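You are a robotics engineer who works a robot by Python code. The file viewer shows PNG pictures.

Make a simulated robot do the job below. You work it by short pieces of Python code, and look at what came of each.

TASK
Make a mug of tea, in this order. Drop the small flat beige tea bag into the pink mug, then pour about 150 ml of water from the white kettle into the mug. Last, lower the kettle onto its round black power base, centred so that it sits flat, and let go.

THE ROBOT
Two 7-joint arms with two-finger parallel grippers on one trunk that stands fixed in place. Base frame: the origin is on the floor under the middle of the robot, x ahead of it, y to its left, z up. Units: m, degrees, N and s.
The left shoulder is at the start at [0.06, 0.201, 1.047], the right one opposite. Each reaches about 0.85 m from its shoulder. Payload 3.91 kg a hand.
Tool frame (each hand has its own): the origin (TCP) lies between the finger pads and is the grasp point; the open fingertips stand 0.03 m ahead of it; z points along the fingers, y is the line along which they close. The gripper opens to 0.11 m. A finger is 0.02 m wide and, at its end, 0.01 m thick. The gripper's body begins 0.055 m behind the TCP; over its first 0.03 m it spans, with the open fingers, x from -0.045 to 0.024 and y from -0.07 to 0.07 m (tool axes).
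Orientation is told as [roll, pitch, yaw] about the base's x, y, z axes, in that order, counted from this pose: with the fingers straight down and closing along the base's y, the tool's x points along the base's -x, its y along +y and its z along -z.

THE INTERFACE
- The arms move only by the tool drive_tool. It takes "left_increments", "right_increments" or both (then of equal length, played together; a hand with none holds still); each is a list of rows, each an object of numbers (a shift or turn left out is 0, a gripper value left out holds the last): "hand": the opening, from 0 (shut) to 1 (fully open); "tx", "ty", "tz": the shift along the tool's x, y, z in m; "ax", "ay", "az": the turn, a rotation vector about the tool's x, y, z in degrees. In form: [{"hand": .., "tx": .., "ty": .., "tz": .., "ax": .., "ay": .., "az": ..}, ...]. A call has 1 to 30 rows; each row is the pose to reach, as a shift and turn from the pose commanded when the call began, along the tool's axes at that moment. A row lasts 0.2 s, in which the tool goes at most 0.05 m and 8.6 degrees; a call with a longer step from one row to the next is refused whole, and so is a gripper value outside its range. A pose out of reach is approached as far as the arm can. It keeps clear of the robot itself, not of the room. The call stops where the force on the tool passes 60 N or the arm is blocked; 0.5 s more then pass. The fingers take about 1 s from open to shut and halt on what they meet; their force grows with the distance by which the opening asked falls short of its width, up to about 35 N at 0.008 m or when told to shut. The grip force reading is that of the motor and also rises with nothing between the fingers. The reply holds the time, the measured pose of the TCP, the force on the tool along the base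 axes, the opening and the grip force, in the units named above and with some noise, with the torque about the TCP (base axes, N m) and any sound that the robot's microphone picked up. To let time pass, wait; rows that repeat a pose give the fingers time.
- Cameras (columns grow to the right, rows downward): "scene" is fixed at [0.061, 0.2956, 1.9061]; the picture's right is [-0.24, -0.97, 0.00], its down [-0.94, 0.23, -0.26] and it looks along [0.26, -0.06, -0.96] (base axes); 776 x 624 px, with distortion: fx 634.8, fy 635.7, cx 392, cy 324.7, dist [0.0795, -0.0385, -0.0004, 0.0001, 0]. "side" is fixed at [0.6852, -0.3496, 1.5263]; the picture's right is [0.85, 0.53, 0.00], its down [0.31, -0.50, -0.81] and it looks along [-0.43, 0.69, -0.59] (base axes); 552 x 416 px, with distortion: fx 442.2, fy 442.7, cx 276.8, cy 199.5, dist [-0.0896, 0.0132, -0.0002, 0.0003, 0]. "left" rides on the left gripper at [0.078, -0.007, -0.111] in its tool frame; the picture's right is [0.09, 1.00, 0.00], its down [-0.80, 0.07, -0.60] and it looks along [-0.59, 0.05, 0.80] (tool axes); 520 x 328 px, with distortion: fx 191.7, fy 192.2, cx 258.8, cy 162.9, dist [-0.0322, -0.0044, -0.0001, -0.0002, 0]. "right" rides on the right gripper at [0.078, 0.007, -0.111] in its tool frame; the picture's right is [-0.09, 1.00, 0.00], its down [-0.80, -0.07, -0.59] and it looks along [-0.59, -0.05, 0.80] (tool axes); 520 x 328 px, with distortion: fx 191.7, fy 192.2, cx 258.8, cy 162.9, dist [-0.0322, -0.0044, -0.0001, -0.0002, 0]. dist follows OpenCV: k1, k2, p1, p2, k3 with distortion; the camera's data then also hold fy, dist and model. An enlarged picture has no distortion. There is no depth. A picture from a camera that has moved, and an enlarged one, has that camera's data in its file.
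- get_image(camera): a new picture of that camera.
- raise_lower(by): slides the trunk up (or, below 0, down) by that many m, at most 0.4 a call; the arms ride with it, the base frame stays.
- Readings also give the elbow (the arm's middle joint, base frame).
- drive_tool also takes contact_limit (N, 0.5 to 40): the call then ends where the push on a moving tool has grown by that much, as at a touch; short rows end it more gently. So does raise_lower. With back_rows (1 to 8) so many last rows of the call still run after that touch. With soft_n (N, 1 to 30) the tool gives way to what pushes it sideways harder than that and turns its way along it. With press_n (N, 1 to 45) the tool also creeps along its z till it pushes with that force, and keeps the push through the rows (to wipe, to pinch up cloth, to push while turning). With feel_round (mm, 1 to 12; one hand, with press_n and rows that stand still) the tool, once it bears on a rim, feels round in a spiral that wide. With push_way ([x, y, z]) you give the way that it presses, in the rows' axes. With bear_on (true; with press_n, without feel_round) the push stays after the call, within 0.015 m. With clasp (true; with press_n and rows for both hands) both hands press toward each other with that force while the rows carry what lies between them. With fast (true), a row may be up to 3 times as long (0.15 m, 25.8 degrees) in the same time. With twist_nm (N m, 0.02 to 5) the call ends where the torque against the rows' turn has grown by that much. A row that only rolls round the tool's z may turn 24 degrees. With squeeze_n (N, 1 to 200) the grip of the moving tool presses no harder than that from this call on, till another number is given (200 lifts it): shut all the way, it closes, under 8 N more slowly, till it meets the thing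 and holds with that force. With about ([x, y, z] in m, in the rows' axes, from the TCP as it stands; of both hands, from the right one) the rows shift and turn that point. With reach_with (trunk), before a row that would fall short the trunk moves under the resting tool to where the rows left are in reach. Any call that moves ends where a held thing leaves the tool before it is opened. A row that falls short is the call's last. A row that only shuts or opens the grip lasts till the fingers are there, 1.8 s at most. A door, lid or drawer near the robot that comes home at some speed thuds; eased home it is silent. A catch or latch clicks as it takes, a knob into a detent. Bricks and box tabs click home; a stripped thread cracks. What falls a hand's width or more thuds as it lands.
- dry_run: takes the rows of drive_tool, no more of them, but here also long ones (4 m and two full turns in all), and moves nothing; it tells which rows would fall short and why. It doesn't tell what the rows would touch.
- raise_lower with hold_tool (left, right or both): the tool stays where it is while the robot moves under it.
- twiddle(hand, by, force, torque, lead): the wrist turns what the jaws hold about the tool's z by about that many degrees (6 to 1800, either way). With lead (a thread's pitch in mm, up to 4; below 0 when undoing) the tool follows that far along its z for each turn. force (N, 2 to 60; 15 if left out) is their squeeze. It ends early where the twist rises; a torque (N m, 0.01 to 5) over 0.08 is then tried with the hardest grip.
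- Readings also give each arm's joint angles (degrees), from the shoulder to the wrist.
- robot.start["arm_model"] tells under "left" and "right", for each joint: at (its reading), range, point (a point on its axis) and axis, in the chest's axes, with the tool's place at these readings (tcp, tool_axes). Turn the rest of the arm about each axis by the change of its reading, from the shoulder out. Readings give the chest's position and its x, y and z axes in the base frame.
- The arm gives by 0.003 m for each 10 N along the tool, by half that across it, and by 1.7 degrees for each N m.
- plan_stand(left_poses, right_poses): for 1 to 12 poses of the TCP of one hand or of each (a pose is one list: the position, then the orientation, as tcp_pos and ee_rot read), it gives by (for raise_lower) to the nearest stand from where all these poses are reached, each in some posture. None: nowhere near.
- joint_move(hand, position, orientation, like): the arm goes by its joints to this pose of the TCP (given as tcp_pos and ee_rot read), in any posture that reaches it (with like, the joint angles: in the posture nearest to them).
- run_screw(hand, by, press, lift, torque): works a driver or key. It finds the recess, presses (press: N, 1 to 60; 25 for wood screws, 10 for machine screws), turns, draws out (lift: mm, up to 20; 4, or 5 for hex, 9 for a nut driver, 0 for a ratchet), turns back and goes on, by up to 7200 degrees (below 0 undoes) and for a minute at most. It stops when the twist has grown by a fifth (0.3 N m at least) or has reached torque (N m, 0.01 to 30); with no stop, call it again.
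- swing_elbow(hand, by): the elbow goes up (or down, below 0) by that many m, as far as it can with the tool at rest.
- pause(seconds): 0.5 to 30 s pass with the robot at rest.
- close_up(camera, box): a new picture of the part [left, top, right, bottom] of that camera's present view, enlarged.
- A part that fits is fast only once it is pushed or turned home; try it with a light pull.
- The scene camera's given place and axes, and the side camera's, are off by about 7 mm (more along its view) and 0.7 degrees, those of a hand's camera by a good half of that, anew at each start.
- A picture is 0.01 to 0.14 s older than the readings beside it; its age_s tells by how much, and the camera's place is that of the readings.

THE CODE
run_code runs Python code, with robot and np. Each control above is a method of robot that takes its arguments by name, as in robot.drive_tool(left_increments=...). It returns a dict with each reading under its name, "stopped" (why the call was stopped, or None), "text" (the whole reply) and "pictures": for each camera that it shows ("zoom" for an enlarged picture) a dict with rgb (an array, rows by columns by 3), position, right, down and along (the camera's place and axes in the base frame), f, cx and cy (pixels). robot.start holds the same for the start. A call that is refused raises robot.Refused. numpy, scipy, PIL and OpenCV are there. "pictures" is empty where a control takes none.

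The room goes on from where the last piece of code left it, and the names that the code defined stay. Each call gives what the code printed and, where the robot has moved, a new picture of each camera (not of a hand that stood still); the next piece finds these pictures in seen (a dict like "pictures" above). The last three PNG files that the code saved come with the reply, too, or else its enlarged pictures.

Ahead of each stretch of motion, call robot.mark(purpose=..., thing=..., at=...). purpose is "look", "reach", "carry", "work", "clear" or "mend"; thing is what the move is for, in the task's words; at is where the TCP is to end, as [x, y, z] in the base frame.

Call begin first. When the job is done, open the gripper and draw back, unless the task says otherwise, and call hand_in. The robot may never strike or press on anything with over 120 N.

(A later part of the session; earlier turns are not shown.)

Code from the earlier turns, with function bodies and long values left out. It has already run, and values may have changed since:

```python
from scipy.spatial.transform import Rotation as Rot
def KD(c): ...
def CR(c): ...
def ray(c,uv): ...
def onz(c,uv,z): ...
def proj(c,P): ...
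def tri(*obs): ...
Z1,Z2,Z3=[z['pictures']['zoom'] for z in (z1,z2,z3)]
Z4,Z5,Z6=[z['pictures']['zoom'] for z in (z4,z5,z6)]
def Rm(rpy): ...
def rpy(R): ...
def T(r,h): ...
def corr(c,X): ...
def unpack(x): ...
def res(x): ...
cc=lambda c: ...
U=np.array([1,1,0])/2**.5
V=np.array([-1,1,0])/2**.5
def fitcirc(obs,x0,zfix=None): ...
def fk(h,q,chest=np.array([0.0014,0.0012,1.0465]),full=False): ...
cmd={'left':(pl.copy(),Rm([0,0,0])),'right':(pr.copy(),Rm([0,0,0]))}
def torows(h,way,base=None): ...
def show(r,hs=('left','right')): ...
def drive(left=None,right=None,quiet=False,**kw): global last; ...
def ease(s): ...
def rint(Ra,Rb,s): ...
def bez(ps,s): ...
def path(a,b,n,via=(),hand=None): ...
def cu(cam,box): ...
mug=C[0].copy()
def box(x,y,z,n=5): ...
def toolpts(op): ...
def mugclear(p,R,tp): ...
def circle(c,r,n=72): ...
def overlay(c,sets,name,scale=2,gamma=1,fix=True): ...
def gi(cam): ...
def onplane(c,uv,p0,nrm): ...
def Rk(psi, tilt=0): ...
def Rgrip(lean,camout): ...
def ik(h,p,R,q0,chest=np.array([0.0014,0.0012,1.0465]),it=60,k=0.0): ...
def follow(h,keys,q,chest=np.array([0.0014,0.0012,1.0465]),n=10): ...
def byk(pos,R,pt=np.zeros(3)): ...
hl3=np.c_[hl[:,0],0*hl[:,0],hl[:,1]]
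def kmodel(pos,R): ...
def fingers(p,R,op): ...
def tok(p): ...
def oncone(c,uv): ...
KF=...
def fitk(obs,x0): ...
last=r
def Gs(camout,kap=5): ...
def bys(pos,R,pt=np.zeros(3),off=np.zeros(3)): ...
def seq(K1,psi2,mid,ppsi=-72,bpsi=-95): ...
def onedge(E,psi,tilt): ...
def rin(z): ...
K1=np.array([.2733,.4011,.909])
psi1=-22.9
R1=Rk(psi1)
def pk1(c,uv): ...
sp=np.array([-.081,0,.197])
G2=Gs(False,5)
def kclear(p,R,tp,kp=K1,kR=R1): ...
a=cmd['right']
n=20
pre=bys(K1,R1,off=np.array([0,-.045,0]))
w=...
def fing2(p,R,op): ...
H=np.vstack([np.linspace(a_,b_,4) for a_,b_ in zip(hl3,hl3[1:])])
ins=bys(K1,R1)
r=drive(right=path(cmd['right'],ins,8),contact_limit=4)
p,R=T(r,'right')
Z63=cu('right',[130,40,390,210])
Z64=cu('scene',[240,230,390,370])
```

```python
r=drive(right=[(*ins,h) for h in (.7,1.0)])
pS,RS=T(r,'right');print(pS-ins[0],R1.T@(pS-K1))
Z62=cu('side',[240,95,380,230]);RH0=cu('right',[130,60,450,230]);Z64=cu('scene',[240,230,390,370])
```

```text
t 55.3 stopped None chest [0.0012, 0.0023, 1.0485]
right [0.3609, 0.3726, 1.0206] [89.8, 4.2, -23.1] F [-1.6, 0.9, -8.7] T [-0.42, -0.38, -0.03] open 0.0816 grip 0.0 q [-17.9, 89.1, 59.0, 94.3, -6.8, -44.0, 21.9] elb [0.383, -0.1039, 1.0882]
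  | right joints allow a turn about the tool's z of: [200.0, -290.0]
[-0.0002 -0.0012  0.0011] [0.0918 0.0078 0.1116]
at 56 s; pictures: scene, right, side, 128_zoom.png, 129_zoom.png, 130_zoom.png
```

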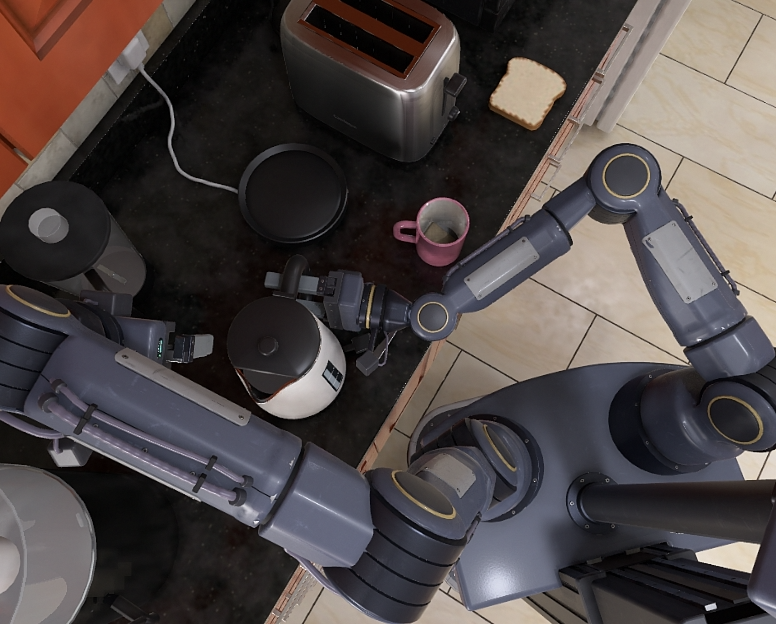

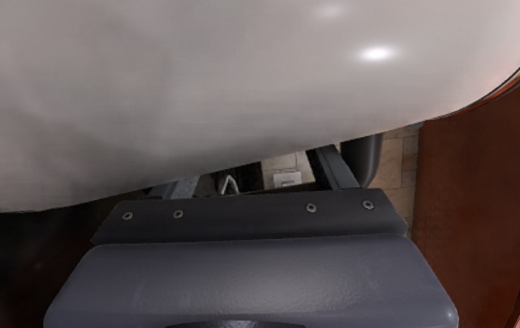

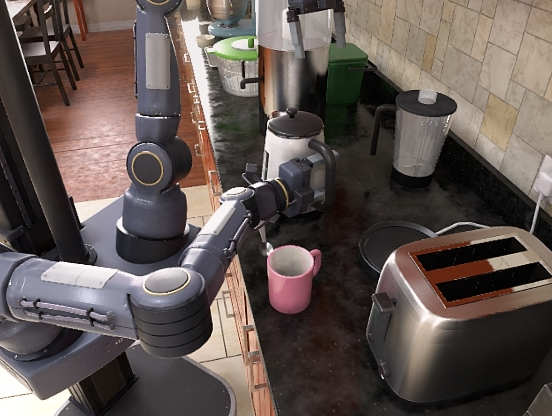

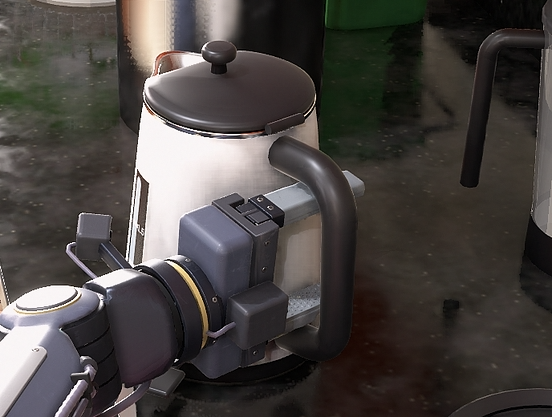

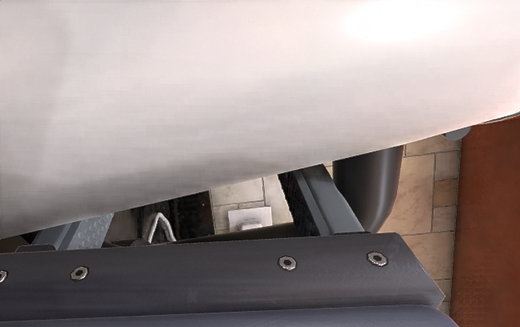

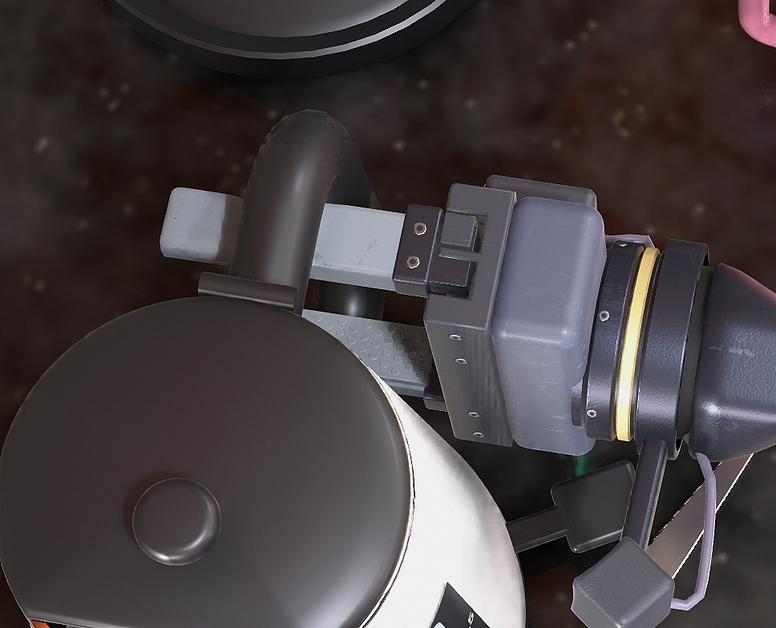

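```python
robot.mark(purpose='carry',thing='white kettle',at=[0.48,-0.08,1.15])
up=(ins[0]+[0,0,.025],Rk(psi1,-2.3)@G2)
w=[(ins[0]+(up[0]-ins[0])*ease(i/7),rint(ins[1],up[1],min(1,ease(i/7)*2.5))) for i in range(1,8)]
r=drive(right=w)
p,R=T(r,'right');print(p-up[0])
Z62=cu('side',[240,85,380,230]);RH1=cu('right',[130,60,450,230]);Z64=cu('scene',[210,230,400,430])
```

```text
t 57.6 stopped None chest [0.0014, 0.0025, 1.0485]
right [0.3608, 0.3722, 1.0433] [90.0, 5.6, -23.1] F [-0.3, -0.1, -14.0] T [-0.28, -0.92, 0.04] open 0.0816 grip 0.0 q [-18.6, 86.3, 60.3, 94.6, -3.0, -43.3, 21.8] elb [0.3807, -0.1087, 1.1023]
  | right joints allow a turn about the tool's z of: [200.0, -290.0]
[-0.0003 -0.0016 -0.0012]
at 58 s; pictures: scene, right, side, 133_zoom.png, 134_zoom.png, 135_zoom.png
```

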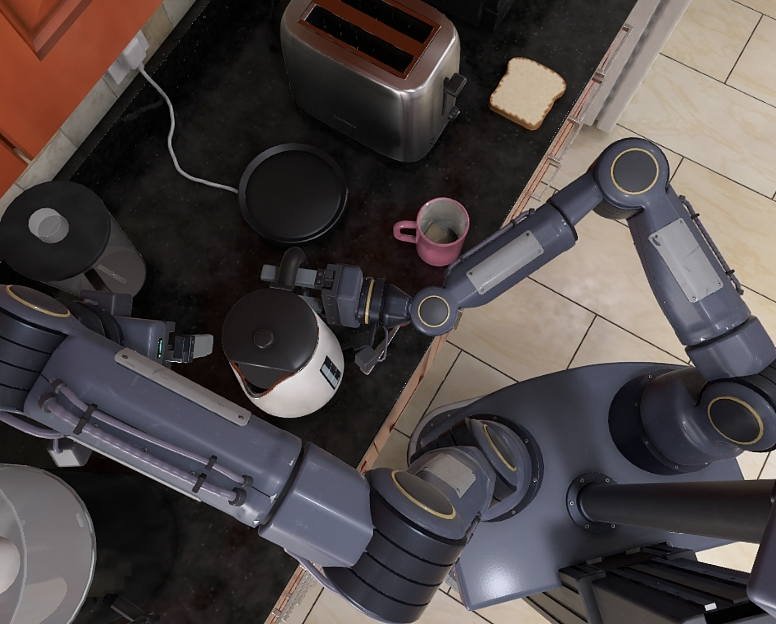

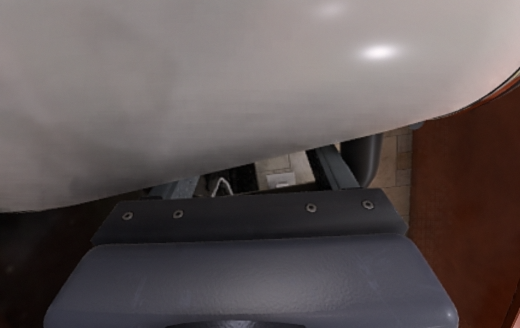

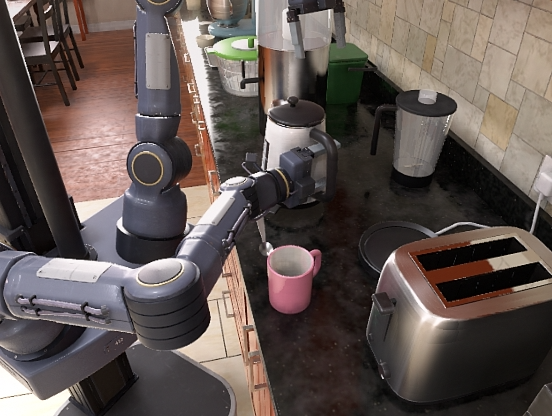

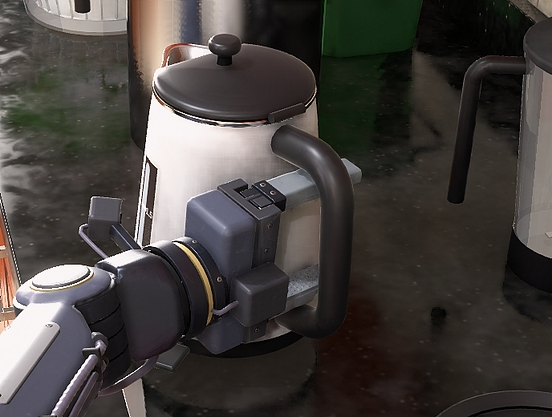

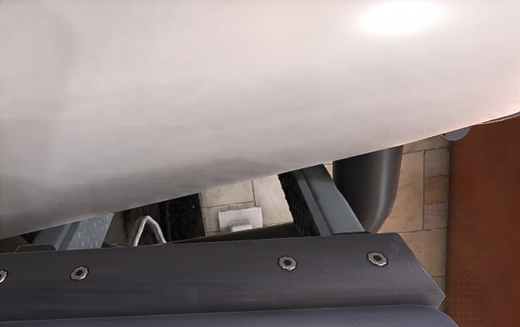

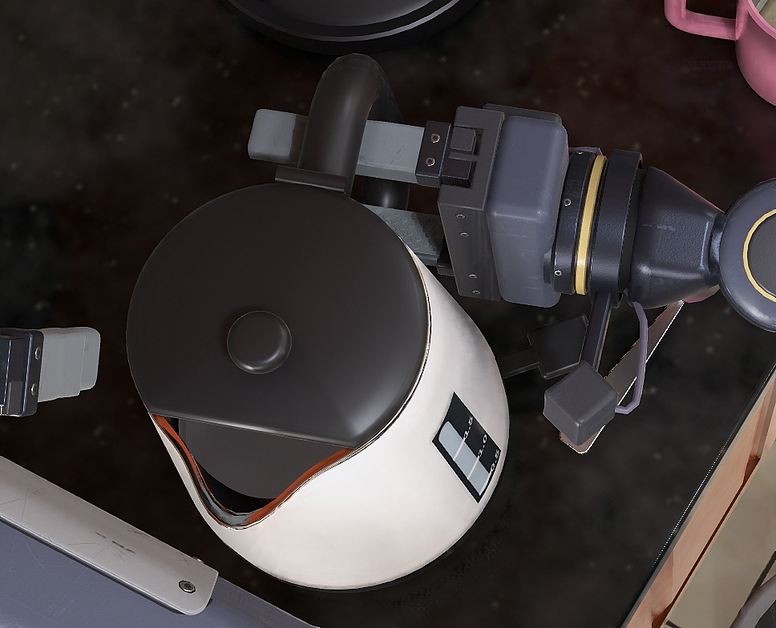

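```python
KF['spout']=np.array([-.0812,0,.197])
kp,kR=fitk([(Z62,{'knob':(224,40),'hinge':(271,119),'gTL':(146,156),'gTR':(159,167)}),
 (Z64,{'spout':(241,529),'knob':(259,341),'hinge':(345,184),'gTL':(432,440),'gTR':(454,391),'gBL':(476,501),'gBR':(499,451)}),
 (RH1,{'hinge':(457,128)})],[.27,.4,.93,psi1,0,0])
print('tcp in kettle',kR.T@(p-kp),Rot.from_matrix((kR.T@R)@G2.T).as_rotvec(degrees=True))
print('from rest', R1.T@(pS-(K1+R1[:,0]*.0025)))
g_=np.mgrid[-.08:.08:.002,-.08:.08:.002,.009:.196:.002].reshape(3,-1).T+.001
g_=g_[np.hypot(g_[:,0],g_[:,1])<rin(np.maximum(g_[:,2],.0175))]
def vol(t,lip):
    u=Rk(0,t)[2];return (g_@u<np.array(lip)@u).sum()*8e-3
print([(z,(g_[:,2]<z).sum()*8e-3) for z in (.04,.05,.06,.07,.104)])
for t in range(50,92,4): print(t,[round(vol(t,l)) for l in ([-.058,0,.196],[-.061,0,.175],[-.081,0,.197])])
```

```text
fit [  0.2749   0.4033   0.9366 -22.8502  -1.6807   0.6793] [ 0.4  2.9  3.3 -1.5  1.3 -2.4 -0.2  2.2 -3.1 -1.1  3.1  2.3  0.  -1.3  1.5 -0.7  1.1 -0.4 -0.   2.1  0.1 -0.6  0.3 -1.8  0.1  1.4]
tcp in kettle [0.0881 0.006  0.1093] [-0.6742 -1.0821 -0.2633]
from rest [0.0893 0.0078 0.1116]
[(0.04, np.float64(526.88)), (0.05, np.float64(693.7280000000001)), (0.06, np.float64(856.288)), (0.07, np.float64(1045.344)), (0.104, np.float64(1519.872))]
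50 [1786, 1442, 1416]
54 [1617, 1264, 1189]
58 [1413, 1085, 966]
62 [1208, 914, 759]
66 [1007, 754, 571]
70 [817, 606, 406]
74 [640, 470, 262]
78 [477, 345, 145]
82 [329, 234, 58]
86 [198, 137, 8]
90 [90, 68, 0]
at 58 s; pictures: none, as the robot has not moved
```

```python
gs=np.array([.0887,.0068,.1105]);G2=Rot.from_rotvec([-.5,-.9,-.2],degrees=True).as_matrix()@Gs(False,5)
Wt=13.7
def sag(t): return 1.7*Wt*((.07+.02*min(t/60,1))*np.cos(np.radians(t))-.045*np.sin(np.radians(t)))
def hold(pos,psi,t,pt=np.zeros(3)):
    return (np.array(pos)+Rk(psi,t)@(gs-pt),Rk(psi,t-sag(t))@G2)
def kpose(r):
    p,R=T(r,'right');kR=R@G2.T;return p-kR@gs,kR
def ktilt(kR): return np.degrees(np.arctan2(kR[2,0],kR[2,2]))
kpts=np.vstack([circle([0,0,z],rin(max(z,.0175))+.003,48) for z in np.linspace(0,.196,15)]+[circle([0,0,0],r_,24) for r_ in (.02,.04,.06)]+[np.linspace([-.063,0,.175],sp,6),box((.04,.075),(-.115,-.07),(.02,.027),3),H+[.012,0,-.008]])
mugpts=np.vstack([circle([*mug[:2],z],.04,48) for z in np.linspace(.91,mug[2],10)]+[np.linspace([.436,.167,.998],[.446,.203,.992],6)])
toast=np.array([u*U+v*V+[0,0,z] for u in np.linspace(.485,.76,20) for v in np.linspace(-.47,-.298,12) for z in np.linspace(.91,1.11,14)]+[[.585,.065,1.07]])
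from scipy.spatial import cKDTree
tM,tT=cKDTree(mugpts),cKDTree(toast)
pL,RL=T(last,'left');tL=cKDTree(toolpts(.11)@RL.T+pL)
def chk(w,psis,ts):
    for (p_,R_),psi,t in zip([x[:2] for x in w],psis,ts):
        kR=Rk(psi,t);Q=np.vstack([(kpts-gs)@kR.T+p_,toolpts(.082)@R_.T+p_])
        print(np.round(p_,3),round(psi),round(t),'mug %.3f toaster %.3f left %.3f zmin %.3f'%(tM.query(Q)[0].min(),tT.query(Q)[0].min(),tL.query(Q)[0].min(),Q[:,2].min()),'tip',np.round(p_+kR@(sp-gs),3))
cmd['right']=(cmd['right'][0]+np.array([-.0003,-.0013,-.001]),cmd['right'][1])
ppsi=-78;ep=Rk(ppsi)[:,0]
endp=hold(np.r_[mug[:2],1.052]+ep*.016,ppsi,52,sp)
a=cmd['right'];n=30;w=[];psis=[];ts=[]
for i in range(1,n+1):
    s=i/n;psi=psi1+(ppsi-psi1)*ease(min(1,s/.9));t=52*ease(np.clip((s-.52)/.48,0,1))
    p_=bez([a[0],a[0]+[0,-.02,.13],[.40,.15,1.19],[.465,-.06,1.17],endp[0]],ease(min(1,s/.93)))
    w.append((p_,Rk(psi,t-sag(t))@G2));psis.append(psi);ts.append(t)
chk(w,psis,ts)
print(robot.dry_run(right_increments=torows('right',w))['text'])
print(Rot.from_matrix(a[1].T@w[0][1]).as_rotvec(degrees=True))
```

```text
[0.361 0.372 1.045] -23 0 mug 0.081 toaster 0.223 left 0.097 zmin 0.935 tip [0.202 0.433 1.132]
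[0.361 0.371 1.051] -24 0 mug 0.083 toaster 0.224 left 0.091 zmin 0.940 tip [0.203 0.433 1.137]
[0.361 0.369 1.06 ] -25 0 mug 0.086 toaster 0.224 left 0.083 zmin 0.949 tip [0.204 0.434 1.146]
[0.362 0.365 1.07 ] -26 0 mug 0.089 toaster 0.224 left 0.072 zmin 0.960 tip [0.206 0.433 1.157]
[0.362 0.358 1.083] -28 0 mug 0.094 toaster 0.224 left 0.060 zmin 0.972 tip [0.209 0.432 1.169]
[0.364 0.349 1.096] -30 0 mug 0.101 toaster 0.221 left 0.048 zmin 0.986 tip [0.213 0.427 1.183]
[0.366 0.336 1.11 ] -32 0 mug 0.104 toaster 0.216 left 0.039 zmin 0.999 tip [0.219 0.42  1.196]
[0.37  0.319 1.122] -35 0 mug 0.108 toaster 0.208 left 0.035 zmin 1.012 tip [0.226 0.409 1.209]
[0.374 0.298 1.134] -37 0 mug 0.106 toaster 0.196 left 0.045 zmin 1.024 tip [0.235 0.395 1.221]
[0.379 0.273 1.145] -40 0 mug 0.101 toaster 0.176 left 0.066 zmin 1.034 tip [0.245 0.377 1.231]
[0.385 0.245 1.153] -43 0 mug 0.090 toaster 0.156 left 0.088 zmin 1.043 tip [0.256 0.355 1.24 ]
[0.393 0.214 1.16 ] -46 0 mug 0.071 toaster 0.139 left 0.113 zmin 1.050 tip [0.27  0.331 1.247]
[0.4   0.181 1.165] -49 0 mug 0.055 toaster 0.127 left 0.142 zmin 1.055 tip [0.284 0.305 1.252]
[0.409 0.148 1.168] -52 0 mug 0.050 toaster 0.122 left 0.172 zmin 1.058 tip [0.299 0.277 1.255]
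[0.418 0.114 1.169] -55 0 mug 0.052 toaster 0.109 left 0.202 zmin 1.059 tip [0.315 0.249 1.256]
[0.426 0.082 1.169] -58 0 mug 0.051 toaster 0.103 left 0.232 zmin 1.058 tip [0.33  0.223 1.255]
[0.435 0.052 1.168] -61 1 mug 0.047 toaster 0.089 left 0.258 zmin 1.053 tip [0.345 0.199 1.25 ]
[0.442 0.025 1.165] -64 4 mug 0.037 toaster 0.079 left 0.281 zmin 1.043 tip [0.359 0.179 1.24 ]
[0.449 0.002 1.161] -66 7 mug 0.023 toaster 0.076 left 0.300 zmin 1.030 tip [0.371 0.164 1.225]
[ 0.455 -0.016  1.157] -69 12 mug 0.008 toaster 0.078 left 0.316 zmin 1.015 tip [0.383 0.152 1.208]
[ 0.46  -0.031  1.153] -71 16 mug 0.004 toaster 0.081 left 0.330 zmin 0.999 tip [0.393 0.144 1.188]
[ 0.464 -0.042  1.148] -73 22 mug 0.011 toaster 0.079 left 0.343 zmin 0.984 tip [0.402 0.138 1.166]
[ 0.467 -0.049  1.144] -75 27 mug 0.025 toaster 0.079 left 0.355 zmin 0.969 tip [0.41  0.133 1.144]
[ 0.469 -0.053  1.14 ] -76 32 mug 0.033 toaster 0.078 left 0.367 zmin 0.957 tip [0.417 0.13  1.122]
[ 0.47  -0.055  1.137] -77 38 mug 0.037 toaster 0.078 left 0.378 zmin 0.947 tip [0.422 0.126 1.102]
[ 0.471 -0.055  1.134] -78 42 mug 0.038 toaster 0.076 left 0.389 zmin 0.940 tip [0.425 0.123 1.085]
[ 0.471 -0.055  1.133] -78 46 mug 0.037 toaster 0.075 left 0.398 zmin 0.936 tip [0.427 0.119 1.07 ]
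[ 0.471 -0.055  1.132] -78 49 mug 0.037 toaster 0.075 left 0.406 zmin 0.934 tip [0.428 0.116 1.06 ]
[ 0.471 -0.055  1.132] -78 51 mug 0.036 toaster 0.076 left 0.410 zmin 0.933 tip [0.429 0.113 1.054]
[ 0.471 -0.055  1.132] -78 52 mug 0.036 toaster 0.076 left 0.412 zmin 0.933 tip [0.429 0.112 1.052]
every row is in reach
[ 0.4542 -0.4654 -1.5687]
at 60 s; pictures: scene, side
```

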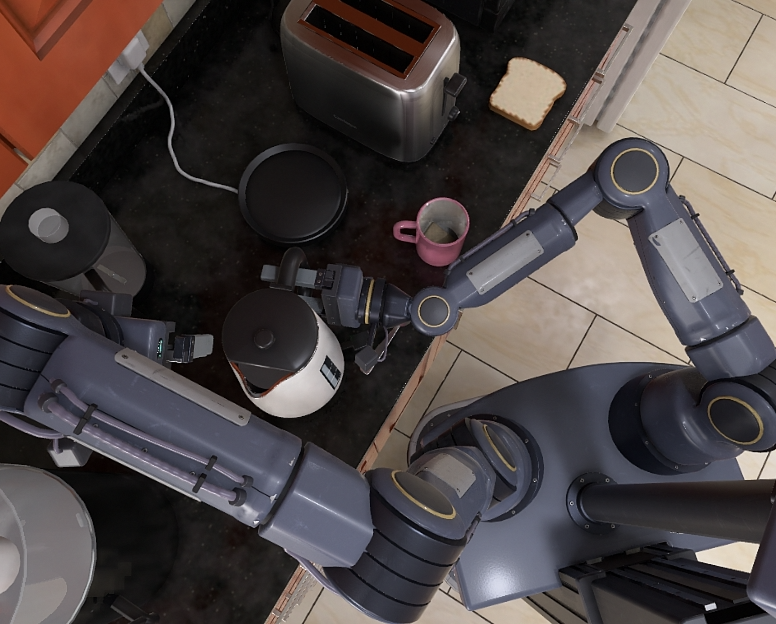

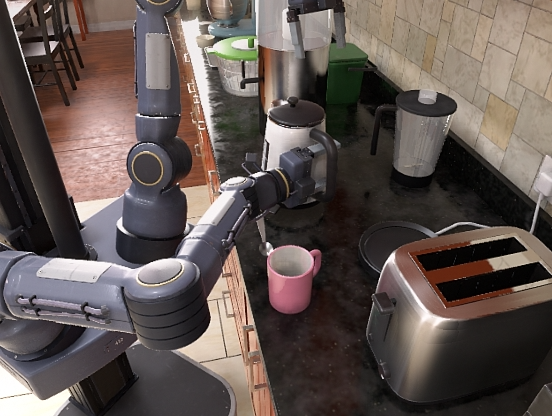

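```python
endp=hold(np.r_[mug[:2],1.066]+ep*.016,ppsi,48,sp)
w=[];psis=[];ts=[]
dR=Rot.from_matrix(a[1]@(Rk(psi1,-sag(0))@G2).T).as_rotvec()
for i in range(1,n+1):
    s=i/n;psi=psi1+(ppsi-psi1)*ease(min(1,s/.85));t=48*ease(np.clip((s-.56)/.44,0,1))
    p_=bez([a[0],a[0]+[0,-.05,0],[.39,.15,0],[.465,-.06,0],endp[0]],ease(min(1,s/.9)))
    p_[2]=a[0][2]+(1.172-a[0][2])*ease(min(1,s/.45))+(endp[0][2]-1.172)*ease(np.clip((s-.65)/.35,0,1))
    w.append((p_,Rot.from_rotvec(dR*(1-ease(min(1,s*4)))).as_matrix()@Rk(psi,t-sag(t))@G2));psis.append(psi);ts.append(t)
chk(w,psis,ts)
print(robot.dry_run(right_increments=torows('right',w))['text'])
RH2=cu('right',[130,60,450,230])
```

```text
[0.361 0.372 1.046] -23 0 mug 0.080 toaster 0.223 left 0.097 zmin 0.935 tip [0.202 0.432 1.132]
[0.361 0.369 1.051] -24 0 mug 0.083 toaster 0.222 left 0.091 zmin 0.941 tip [0.203 0.432 1.138]
[0.361 0.365 1.06 ] -25 0 mug 0.085 toaster 0.222 left 0.083 zmin 0.949 tip [0.204 0.43  1.146]
[0.361 0.358 1.071] -27 0 mug 0.088 toaster 0.222 left 0.072 zmin 0.960 tip [0.207 0.428 1.157]
[0.362 0.349 1.083] -28 0 mug 0.093 toaster 0.220 left 0.060 zmin 0.973 tip [0.21  0.424 1.17 ]
[0.364 0.336 1.097] -31 0 mug 0.096 toaster 0.216 left 0.050 zmin 0.987 tip [0.214 0.417 1.184]
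[0.366 0.32  1.111] -33 0 mug 0.101 toaster 0.209 left 0.043 zmin 1.001 tip [0.22  0.407 1.198]
[0.369 0.301 1.125] -36 0 mug 0.103 toaster 0.201 left 0.045 zmin 1.015 tip [0.227 0.395 1.212]
[0.373 0.278 1.139] -39 0 mug 0.101 toaster 0.184 left 0.061 zmin 1.028 tip [0.236 0.379 1.225]
[0.378 0.252 1.151] -42 0 mug 0.092 toaster 0.166 left 0.083 zmin 1.040 tip [0.247 0.359 1.237]
[0.385 0.222 1.16 ] -45 0 mug 0.081 toaster 0.149 left 0.107 zmin 1.050 tip [0.26  0.337 1.247]
[0.392 0.191 1.168] -48 0 mug 0.064 toaster 0.136 left 0.133 zmin 1.057 tip [0.274 0.312 1.254]
[0.4   0.158 1.171] -51 0 mug 0.054 toaster 0.130 left 0.161 zmin 1.061 tip [0.289 0.286 1.258]
[0.409 0.125 1.172] -54 0 mug 0.054 toaster 0.118 left 0.191 zmin 1.061 tip [0.305 0.259 1.258]
[0.418 0.092 1.172] -58 0 mug 0.054 toaster 0.112 left 0.221 zmin 1.061 tip [0.322 0.232 1.258]
[0.428 0.061 1.172] -61 0 mug 0.054 toaster 0.097 left 0.251 zmin 1.061 tip [0.339 0.206 1.258]
[0.437 0.033 1.172] -64 0 mug 0.054 toaster 0.086 left 0.278 zmin 1.061 tip [0.355 0.182 1.258]
[0.445 0.008 1.172] -67 1 mug 0.051 toaster 0.079 left 0.302 zmin 1.058 tip [0.37  0.163 1.255]
[ 0.452 -0.013  1.172] -69 4 mug 0.044 toaster 0.076 left 0.319 zmin 1.051 tip [0.383 0.148 1.248]
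[ 0.458 -0.03   1.172] -71 7 mug 0.034 toaster 0.078 left 0.333 zmin 1.041 tip [0.395 0.138 1.237]
[ 0.463 -0.042  1.17 ] -73 11 mug 0.021 toaster 0.077 left 0.342 zmin 1.028 tip [0.404 0.132 1.221]
[ 0.467 -0.051  1.167] -75 16 mug 0.016 toaster 0.075 left 0.350 zmin 1.013 tip [0.412 0.129 1.201]
[ 0.469 -0.056  1.162] -77 22 mug 0.030 toaster 0.076 left 0.357 zmin 0.997 tip [0.418 0.127 1.179]
[ 0.471 -0.059  1.157] -77 27 mug 0.039 toaster 0.077 left 0.364 zmin 0.982 tip [0.423 0.126 1.156]
[ 0.472 -0.06   1.152] -78 33 mug 0.045 toaster 0.077 left 0.372 zmin 0.969 tip [0.426 0.124 1.133]
[ 0.472 -0.06   1.146] -78 37 mug 0.047 toaster 0.078 left 0.381 zmin 0.957 tip [0.427 0.122 1.112]
[ 0.472 -0.06   1.142] -78 42 mug 0.046 toaster 0.078 left 0.390 zmin 0.948 tip [0.427 0.119 1.093]
[ 0.472 -0.06   1.138] -78 45 mug 0.044 toaster 0.077 left 0.398 zmin 0.941 tip [0.428 0.116 1.079]
[ 0.472 -0.06   1.135] -78 47 mug 0.043 toaster 0.077 left 0.404 zmin 0.937 tip [0.429 0.113 1.069]
[ 0.472 -0.06   1.134] -78 48 mug 0.042 toaster 0.077 left 0.406 zmin 0.936 tip [0.429 0.112 1.066]
every row is in reach
at 62 s; pictures: scene, side, 140_zoom.png
```

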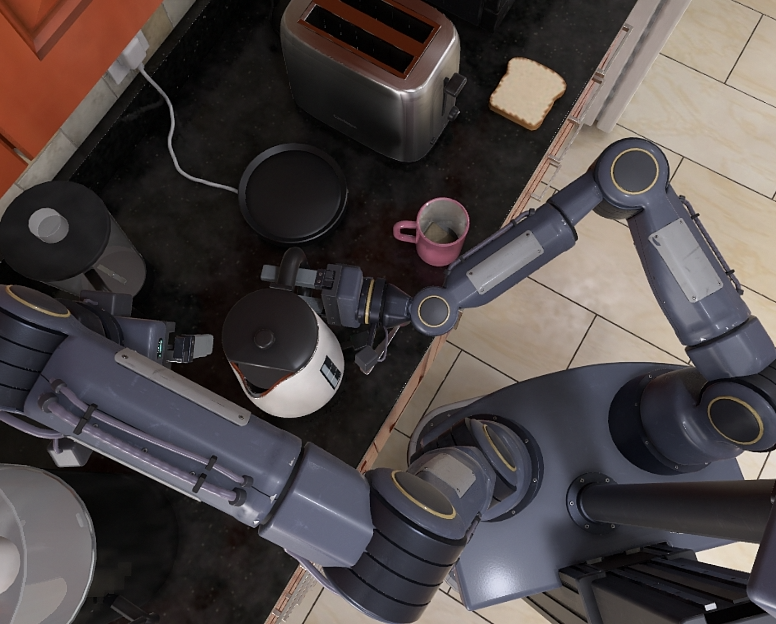

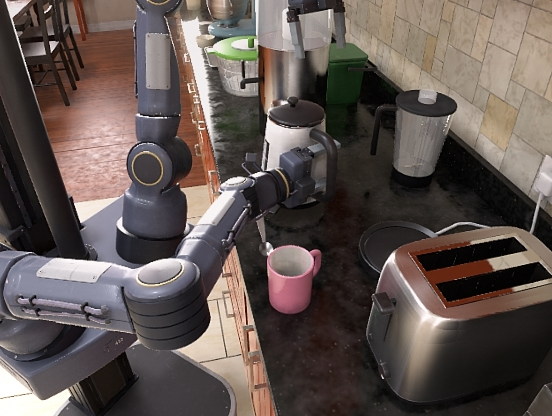

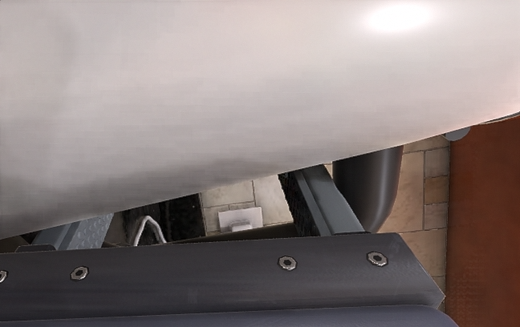

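```python
w=[]
for i in range(1,n+1):
    s=i/n;psi=psi1+(ppsi-psi1)*ease(min(1,s/.85));t=48*ease(np.clip((s-.57)/.43,0,1))
    p_=bez([a[0],a[0]+[0,-.05,0],[.39,.15,0],[.465,-.065,0],endp[0]],ease(min(1,s/.9)))
    p_[2]=a[0][2]+(1.18-a[0][2])*ease(min(1,s/.48))+(endp[0][2]-1.18)*ease(np.clip((s-.65)/.35,0,1))
    w.append((p_,Rot.from_rotvec(dR*(1-ease(min(1,s*4)))).as_matrix()@Rk(psi,t-sag(t))@G2))
robot.mark(purpose='carry',thing='white kettle',at=list(map(float,endp[0])))
r=drive(right=w)
kp,kR=kpose(r);print('tilt',ktilt(kR),'tip',kp+kR@sp)
SB=[380,150,520,275];LB=[100,85,190,165]
RH3=cu('right',[130,60,450,230]);A1=cu('scene',SB);A2=cu('left',LB)
```

```text
t 68.3 stopped None chest [0.0015, -0.0002, 1.0456]
right [0.4736, -0.0614, 1.1331] [90.0, -43.9, -78.7] F [-0.8, -0.5, -13.8] T [-0.28, -0.14, -0.01] open 0.0817 grip 0.0 q [23.4, 31.0, 63.4, 135.3, 25.8, -71.1, -11.0] elb [0.2212, -0.3646, 1.2949]
  | right joints allow a turn about the tool's z of: [270.0, -180.0]
tilt 48.00079817854831 tip [0.4308 0.1113 1.0648]
at 69 s; pictures: scene, right, side, 143_zoom.png, 144_zoom.png, 145_zoom.png
```

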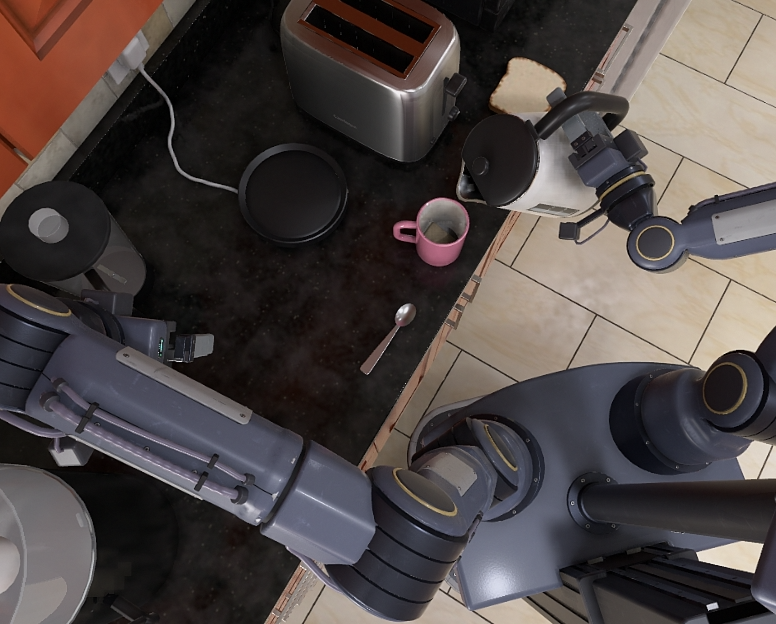

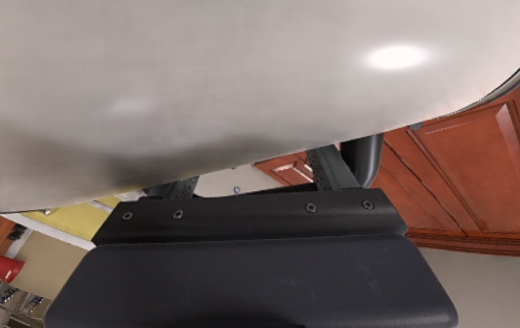

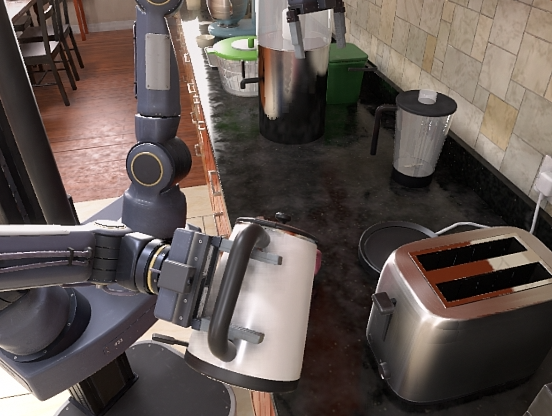

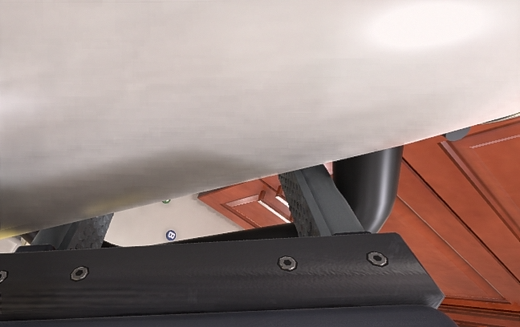

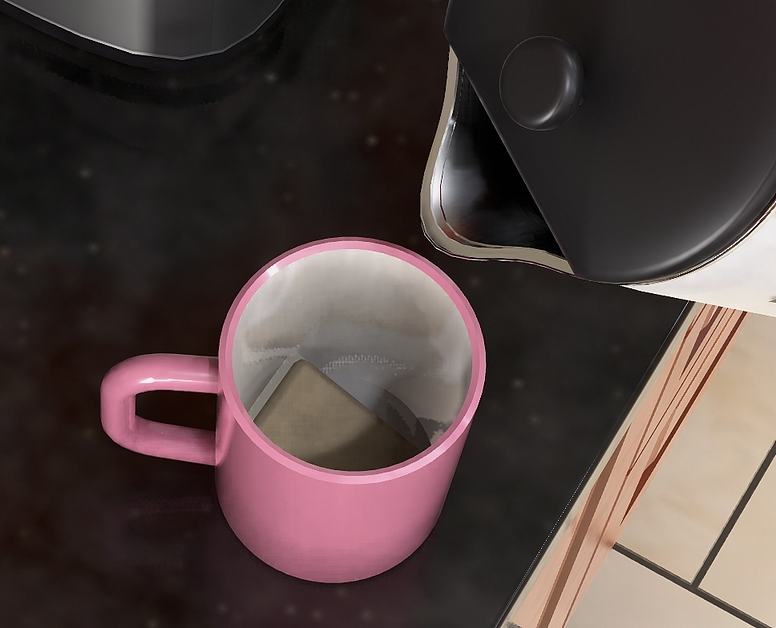

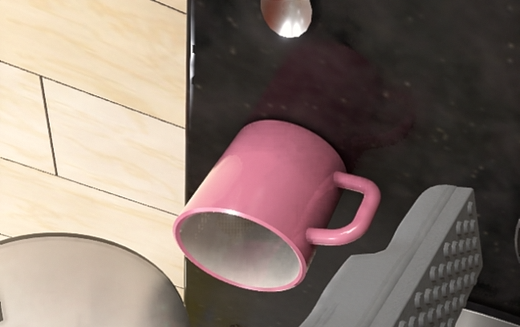

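```python
LB=[95,105,185,195]
r=robot.pause(seconds=2.0);show(r,['right']);last=r;print(r['left_ft_force'])
A2=cu('left',LB)
tip=kp+kR@sp
overlay(A1,[circle(mug,.04),[tip],np.linspace(tip,[*tip[:2],mug[2]],6)],'o1.png',scale=1)
overlay(A2,[circle(mug,.04),[tip],np.linspace(tip,[*tip[:2],mug[2]],6)],'o2.png',gamma=.7)
```

```text
t 72.6 stopped None chest [0.0015, -0.0002, 1.0456]
right [0.4739, -0.0614, 1.1339] [90.0, -43.8, -78.6] F [0.2, -0.1, -13.2] T [-0.21, -0.15, 0.02] open 0.0817 grip 0.0 q [23.3, 31.1, 63.5, 135.2, 26.0, -71.1, -10.9] elb [0.2221, -0.3643, 1.2931]
[-0.3, 0.8, -0.2]
at 73 s; pictures: scene, side, o1.png, o2.png
```

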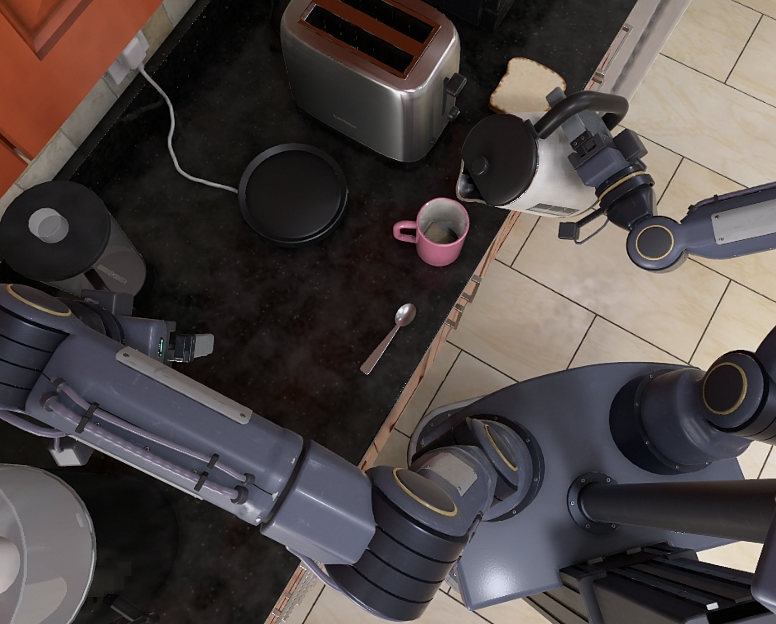

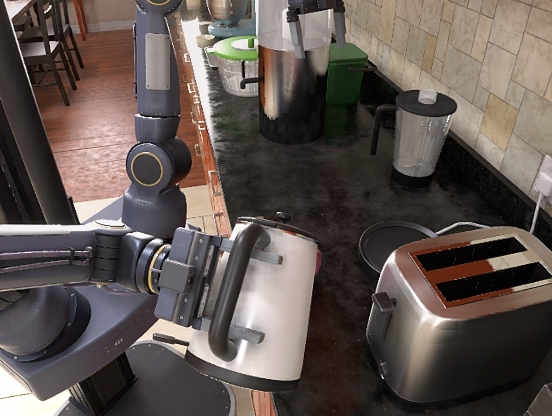

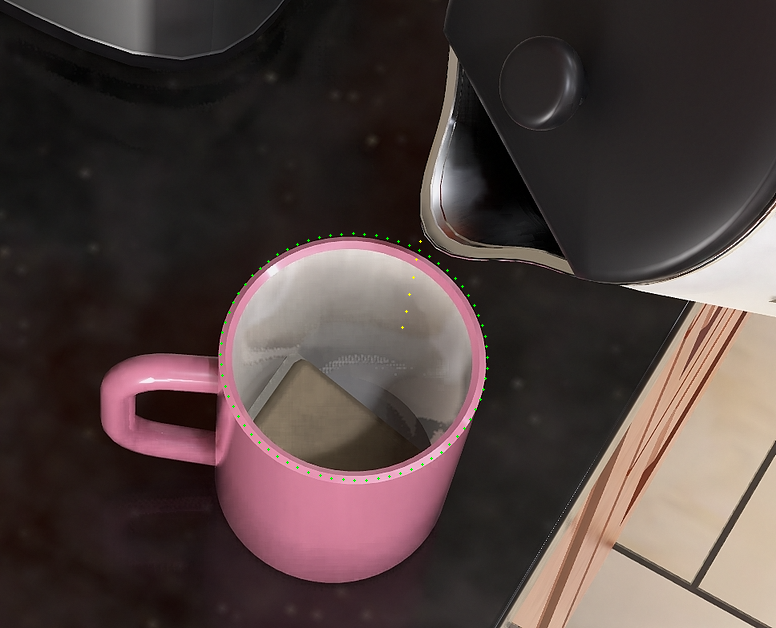

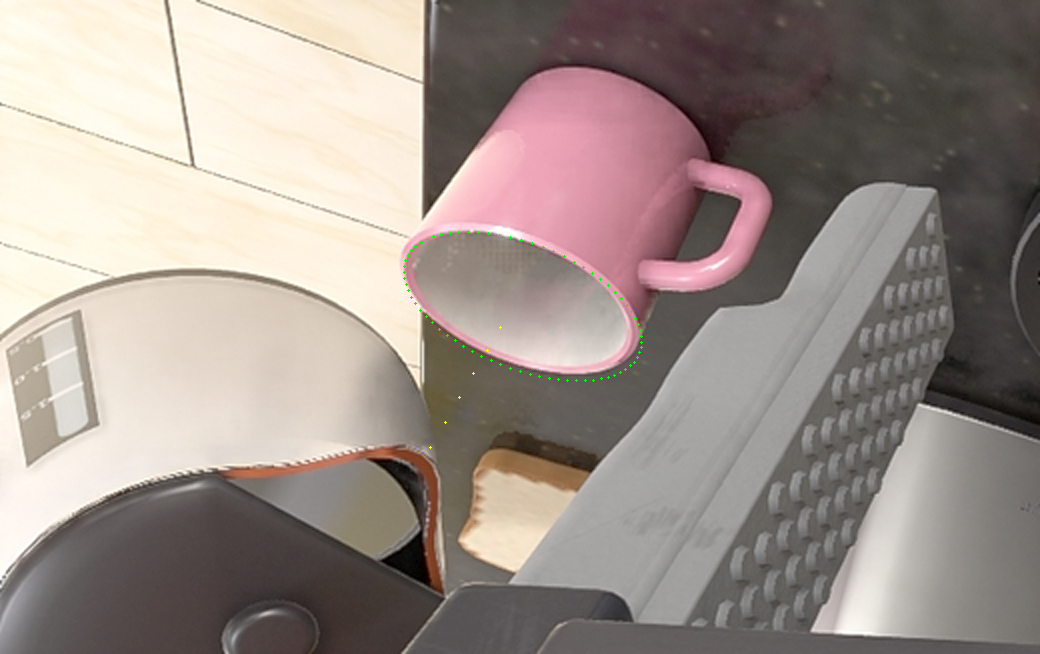

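```python
def kwall(c,uv,kp,kR):
    o,d=ray(cc(c),uv);ts_=np.arange(.3,1.2,.0005);Q=(o+ts_[:,None]*d-kp)@kR
    ins_=(np.hypot(Q[:,0],Q[:,1])<rin(np.clip(Q[:,2],.0175,.2)))&(Q[:,2]<.2)&(Q[:,2]>0)
    return Q[np.where(ins_)[0][-1]]
for uv in [(208,264),(200,272),(190,280)]:
    q=kwall(A2,uv,kp,kR);print(q,(kp+kR@q)[2],vol(48,q))
mug[2]=1.0055
def mwall(c,uv,rr=.0361):
    o,d=ray(cc(c),uv);o2=o[:2]-mug[:2];A_=d[:2]@d[:2];b_=o2@d[:2];c_=o2@o2-rr*rr
    return (o+d*(-b_+np.sqrt(b_*b_-A_*c_))/A_)[2]
print('floor',[round(mwall(Z3,uv),4) for uv in [(310,388),(345,368),(385,364),(425,372),(455,395),(474,425)]],[round(mwall(Z3,uv),4) for uv in [(400,361),(450,382),(478,408)]])
print('rim',[round(mwall(Z3,uv),4) for uv in [(400,239),(330,263),(480,268)]])
print(fitcirc([(cc(Z3),[(310,388),(345,368),(385,364),(425,372),(455,395),(474,425)]),(cc(Z4),[(222,158),(250,163),(280,150),(298,125),(302,100)])],[*mug[:2],.92,.035]))
```

```text
[-0.0167  0.0712  0.0409] 1.0083920203870207 408.91200000000003
[-0.0054  0.0737  0.0337] 1.0119766663012504 460.688
[0.0062 0.0741 0.0287] 1.0172915145213346 546.0
floor [np.float64(0.9099), np.float64(0.9099), np.float64(0.9085), np.float64(0.9093), np.float64(0.9066), np.float64(0.9026)] [np.float64(0.9123), np.float64(0.913), np.float64(0.9174)]
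rim [np.float64(1.0052), np.float64(1.0041), np.float64(1.005)]
(array([0.4258, 0.1293, 0.9172, 0.0334]), array([-0.0002, -0.0006, -0.0011, -0.    , -0.0001,  0.0003,  0.0004,  0.0007,  0.0008,  0.0001, -0.0004]))
at 73 s; pictures: none, as the robot has not moved
```

```python
cmd['right']=(cmd['right'][0]+np.array([.0025,-.002,-.001]),cmd['right'][1])
def tipat(t):
    return np.r_[mug[:2],np.interp(t,[48,61,68,75],[1.066,1.031,1.025,1.022])]+ep*np.interp(t,[48,61],[.018,.008])
tilt=48
def tiltto(t1,n):
    global tilt
    w=[]
    for i in range(1,n+1):
        t=tilt+(t1-tilt)*ease(i/n);w.append(hold(tipat(t),ppsi,t,sp))
    tilt=t1
    r=drive(right=w,quiet=True);kp,kR=kpose(r)
    print('t',r['t'],r['stopped'],'tilt %.1f'%ktilt(kR),'tip',kp+kR@sp,r['right_ft_force'],r['right_torque'],r['right_opening'],[l for l in r['text'].split('\n') if 'heard' in l])
    return r
SB=[400,170,504,270];LB=[105,110,175,180]
robot.mark(purpose='work',thing='white kettle',at=list(map(float,hold(tipat(73),ppsi,73,sp)[0])))
r=tiltto(61,9)
A1=cu('scene',SB);A2=cu('left',LB)
```

```text
t 75.1 None tilt 61.0 tip [0.4279 0.1216 1.0314] [0.2, 0.5, -12.6] [-0.01, -0.09, -0.01] 0.0817 []
at 75 s; pictures: scene, right, side, 151_zoom.png, 152_zoom.png
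```

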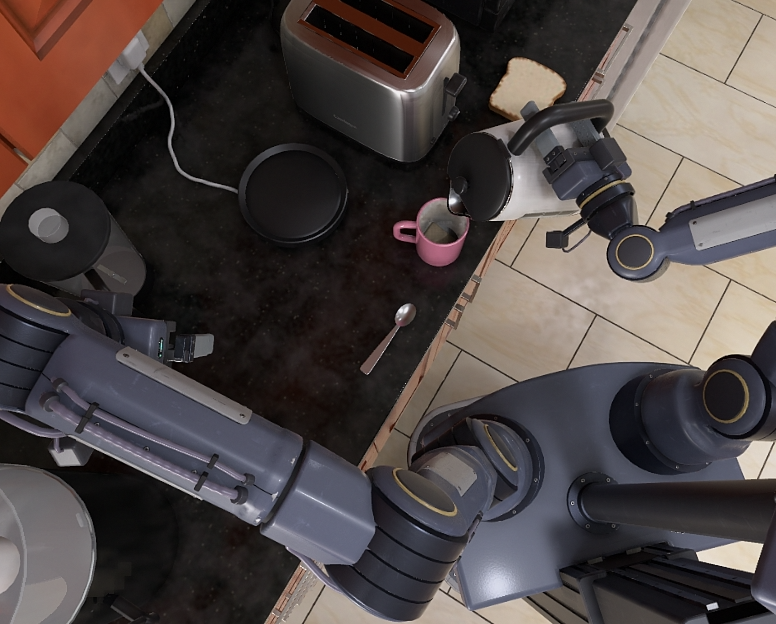

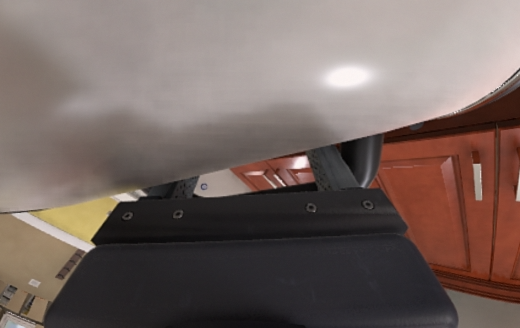

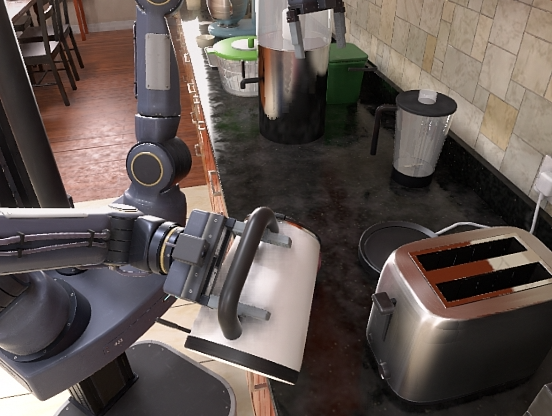

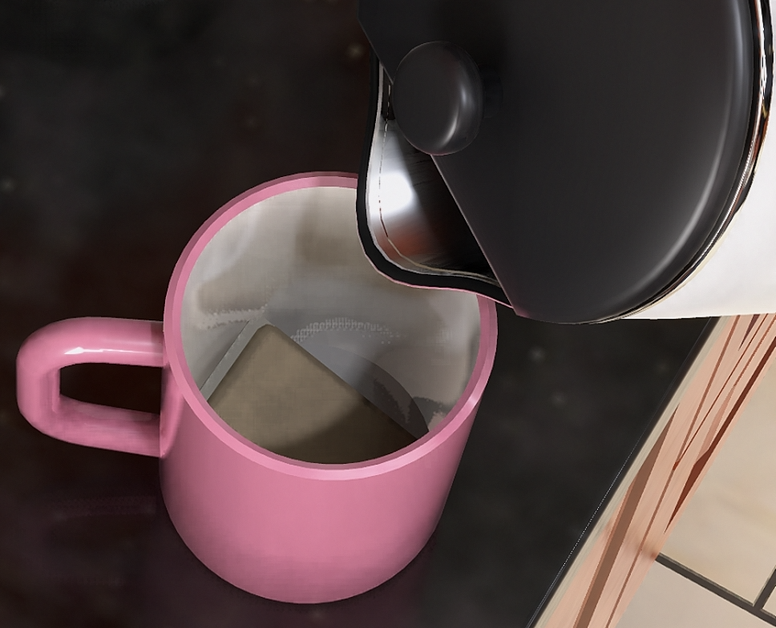

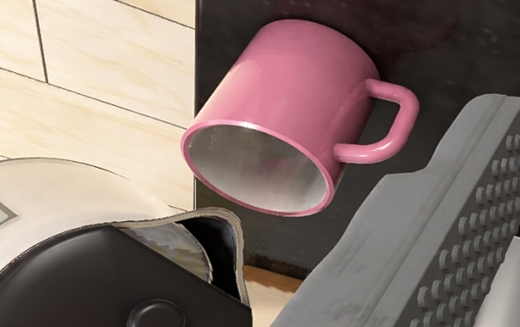

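```python
kp,kR=kpose(r)
def wline(zl,kp,kR):
    out=[]
    for a_ in np.radians(np.arange(90,271,3)):
        P0=kp+kR@[rin(0)*np.cos(a_),rin(0)*np.sin(a_),0];P1=kp+kR@[rin(.2)*np.cos(a_),rin(.2)*np.sin(a_),.2]
        s=(zl-P0[2])/(P1[2]-P0[2])
        if 0<s<1: out.append(P0+s*(P1-P0))
    return np.array(out)
hs=np.sort((g_[::7]@kR[2]))
zl=[kp[2]+hs[int(v/8e-3/7)] for v in (500,600,700,800,900)];print(zl,[(kp+kR@l)[2] for l in ([-.058,0,.196],[-.061,0,.175],[-.081,0,.197])])
overlay(A2,[wline(z,kp,kR) for z in zl],'o1.png',gamma=.7)
```

```text
[np.float64(1.014815085580566), np.float64(1.0206757732220357), np.float64(1.0260509586118098), np.float64(1.0310031839759903), np.float64(1.0357184733215803)] [np.float64(1.0510660741774247), np.float64(1.0382609319257234), np.float64(1.0314349357725268)]
at 75 s; pictures: o1.png
```

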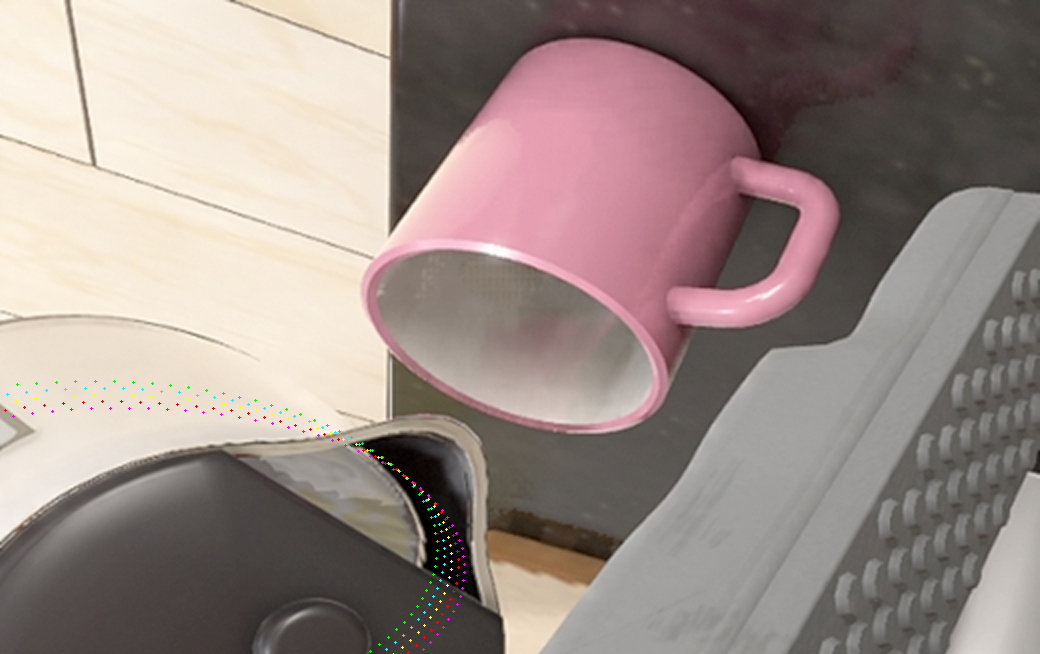

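```python
r=tiltto(66,5)
A1=cu('scene',SB);A2=cu('left',LB)
```

```text
t 78.7 None tilt 65.9 tip [0.4277 0.1238 1.0284] [-0.9, 0.4, -13.3] [0.1, -0.06, 0.0] 0.0817 []
at 79 s; pictures: scene, right, side, 155_zoom.png, 156_zoom.png
```

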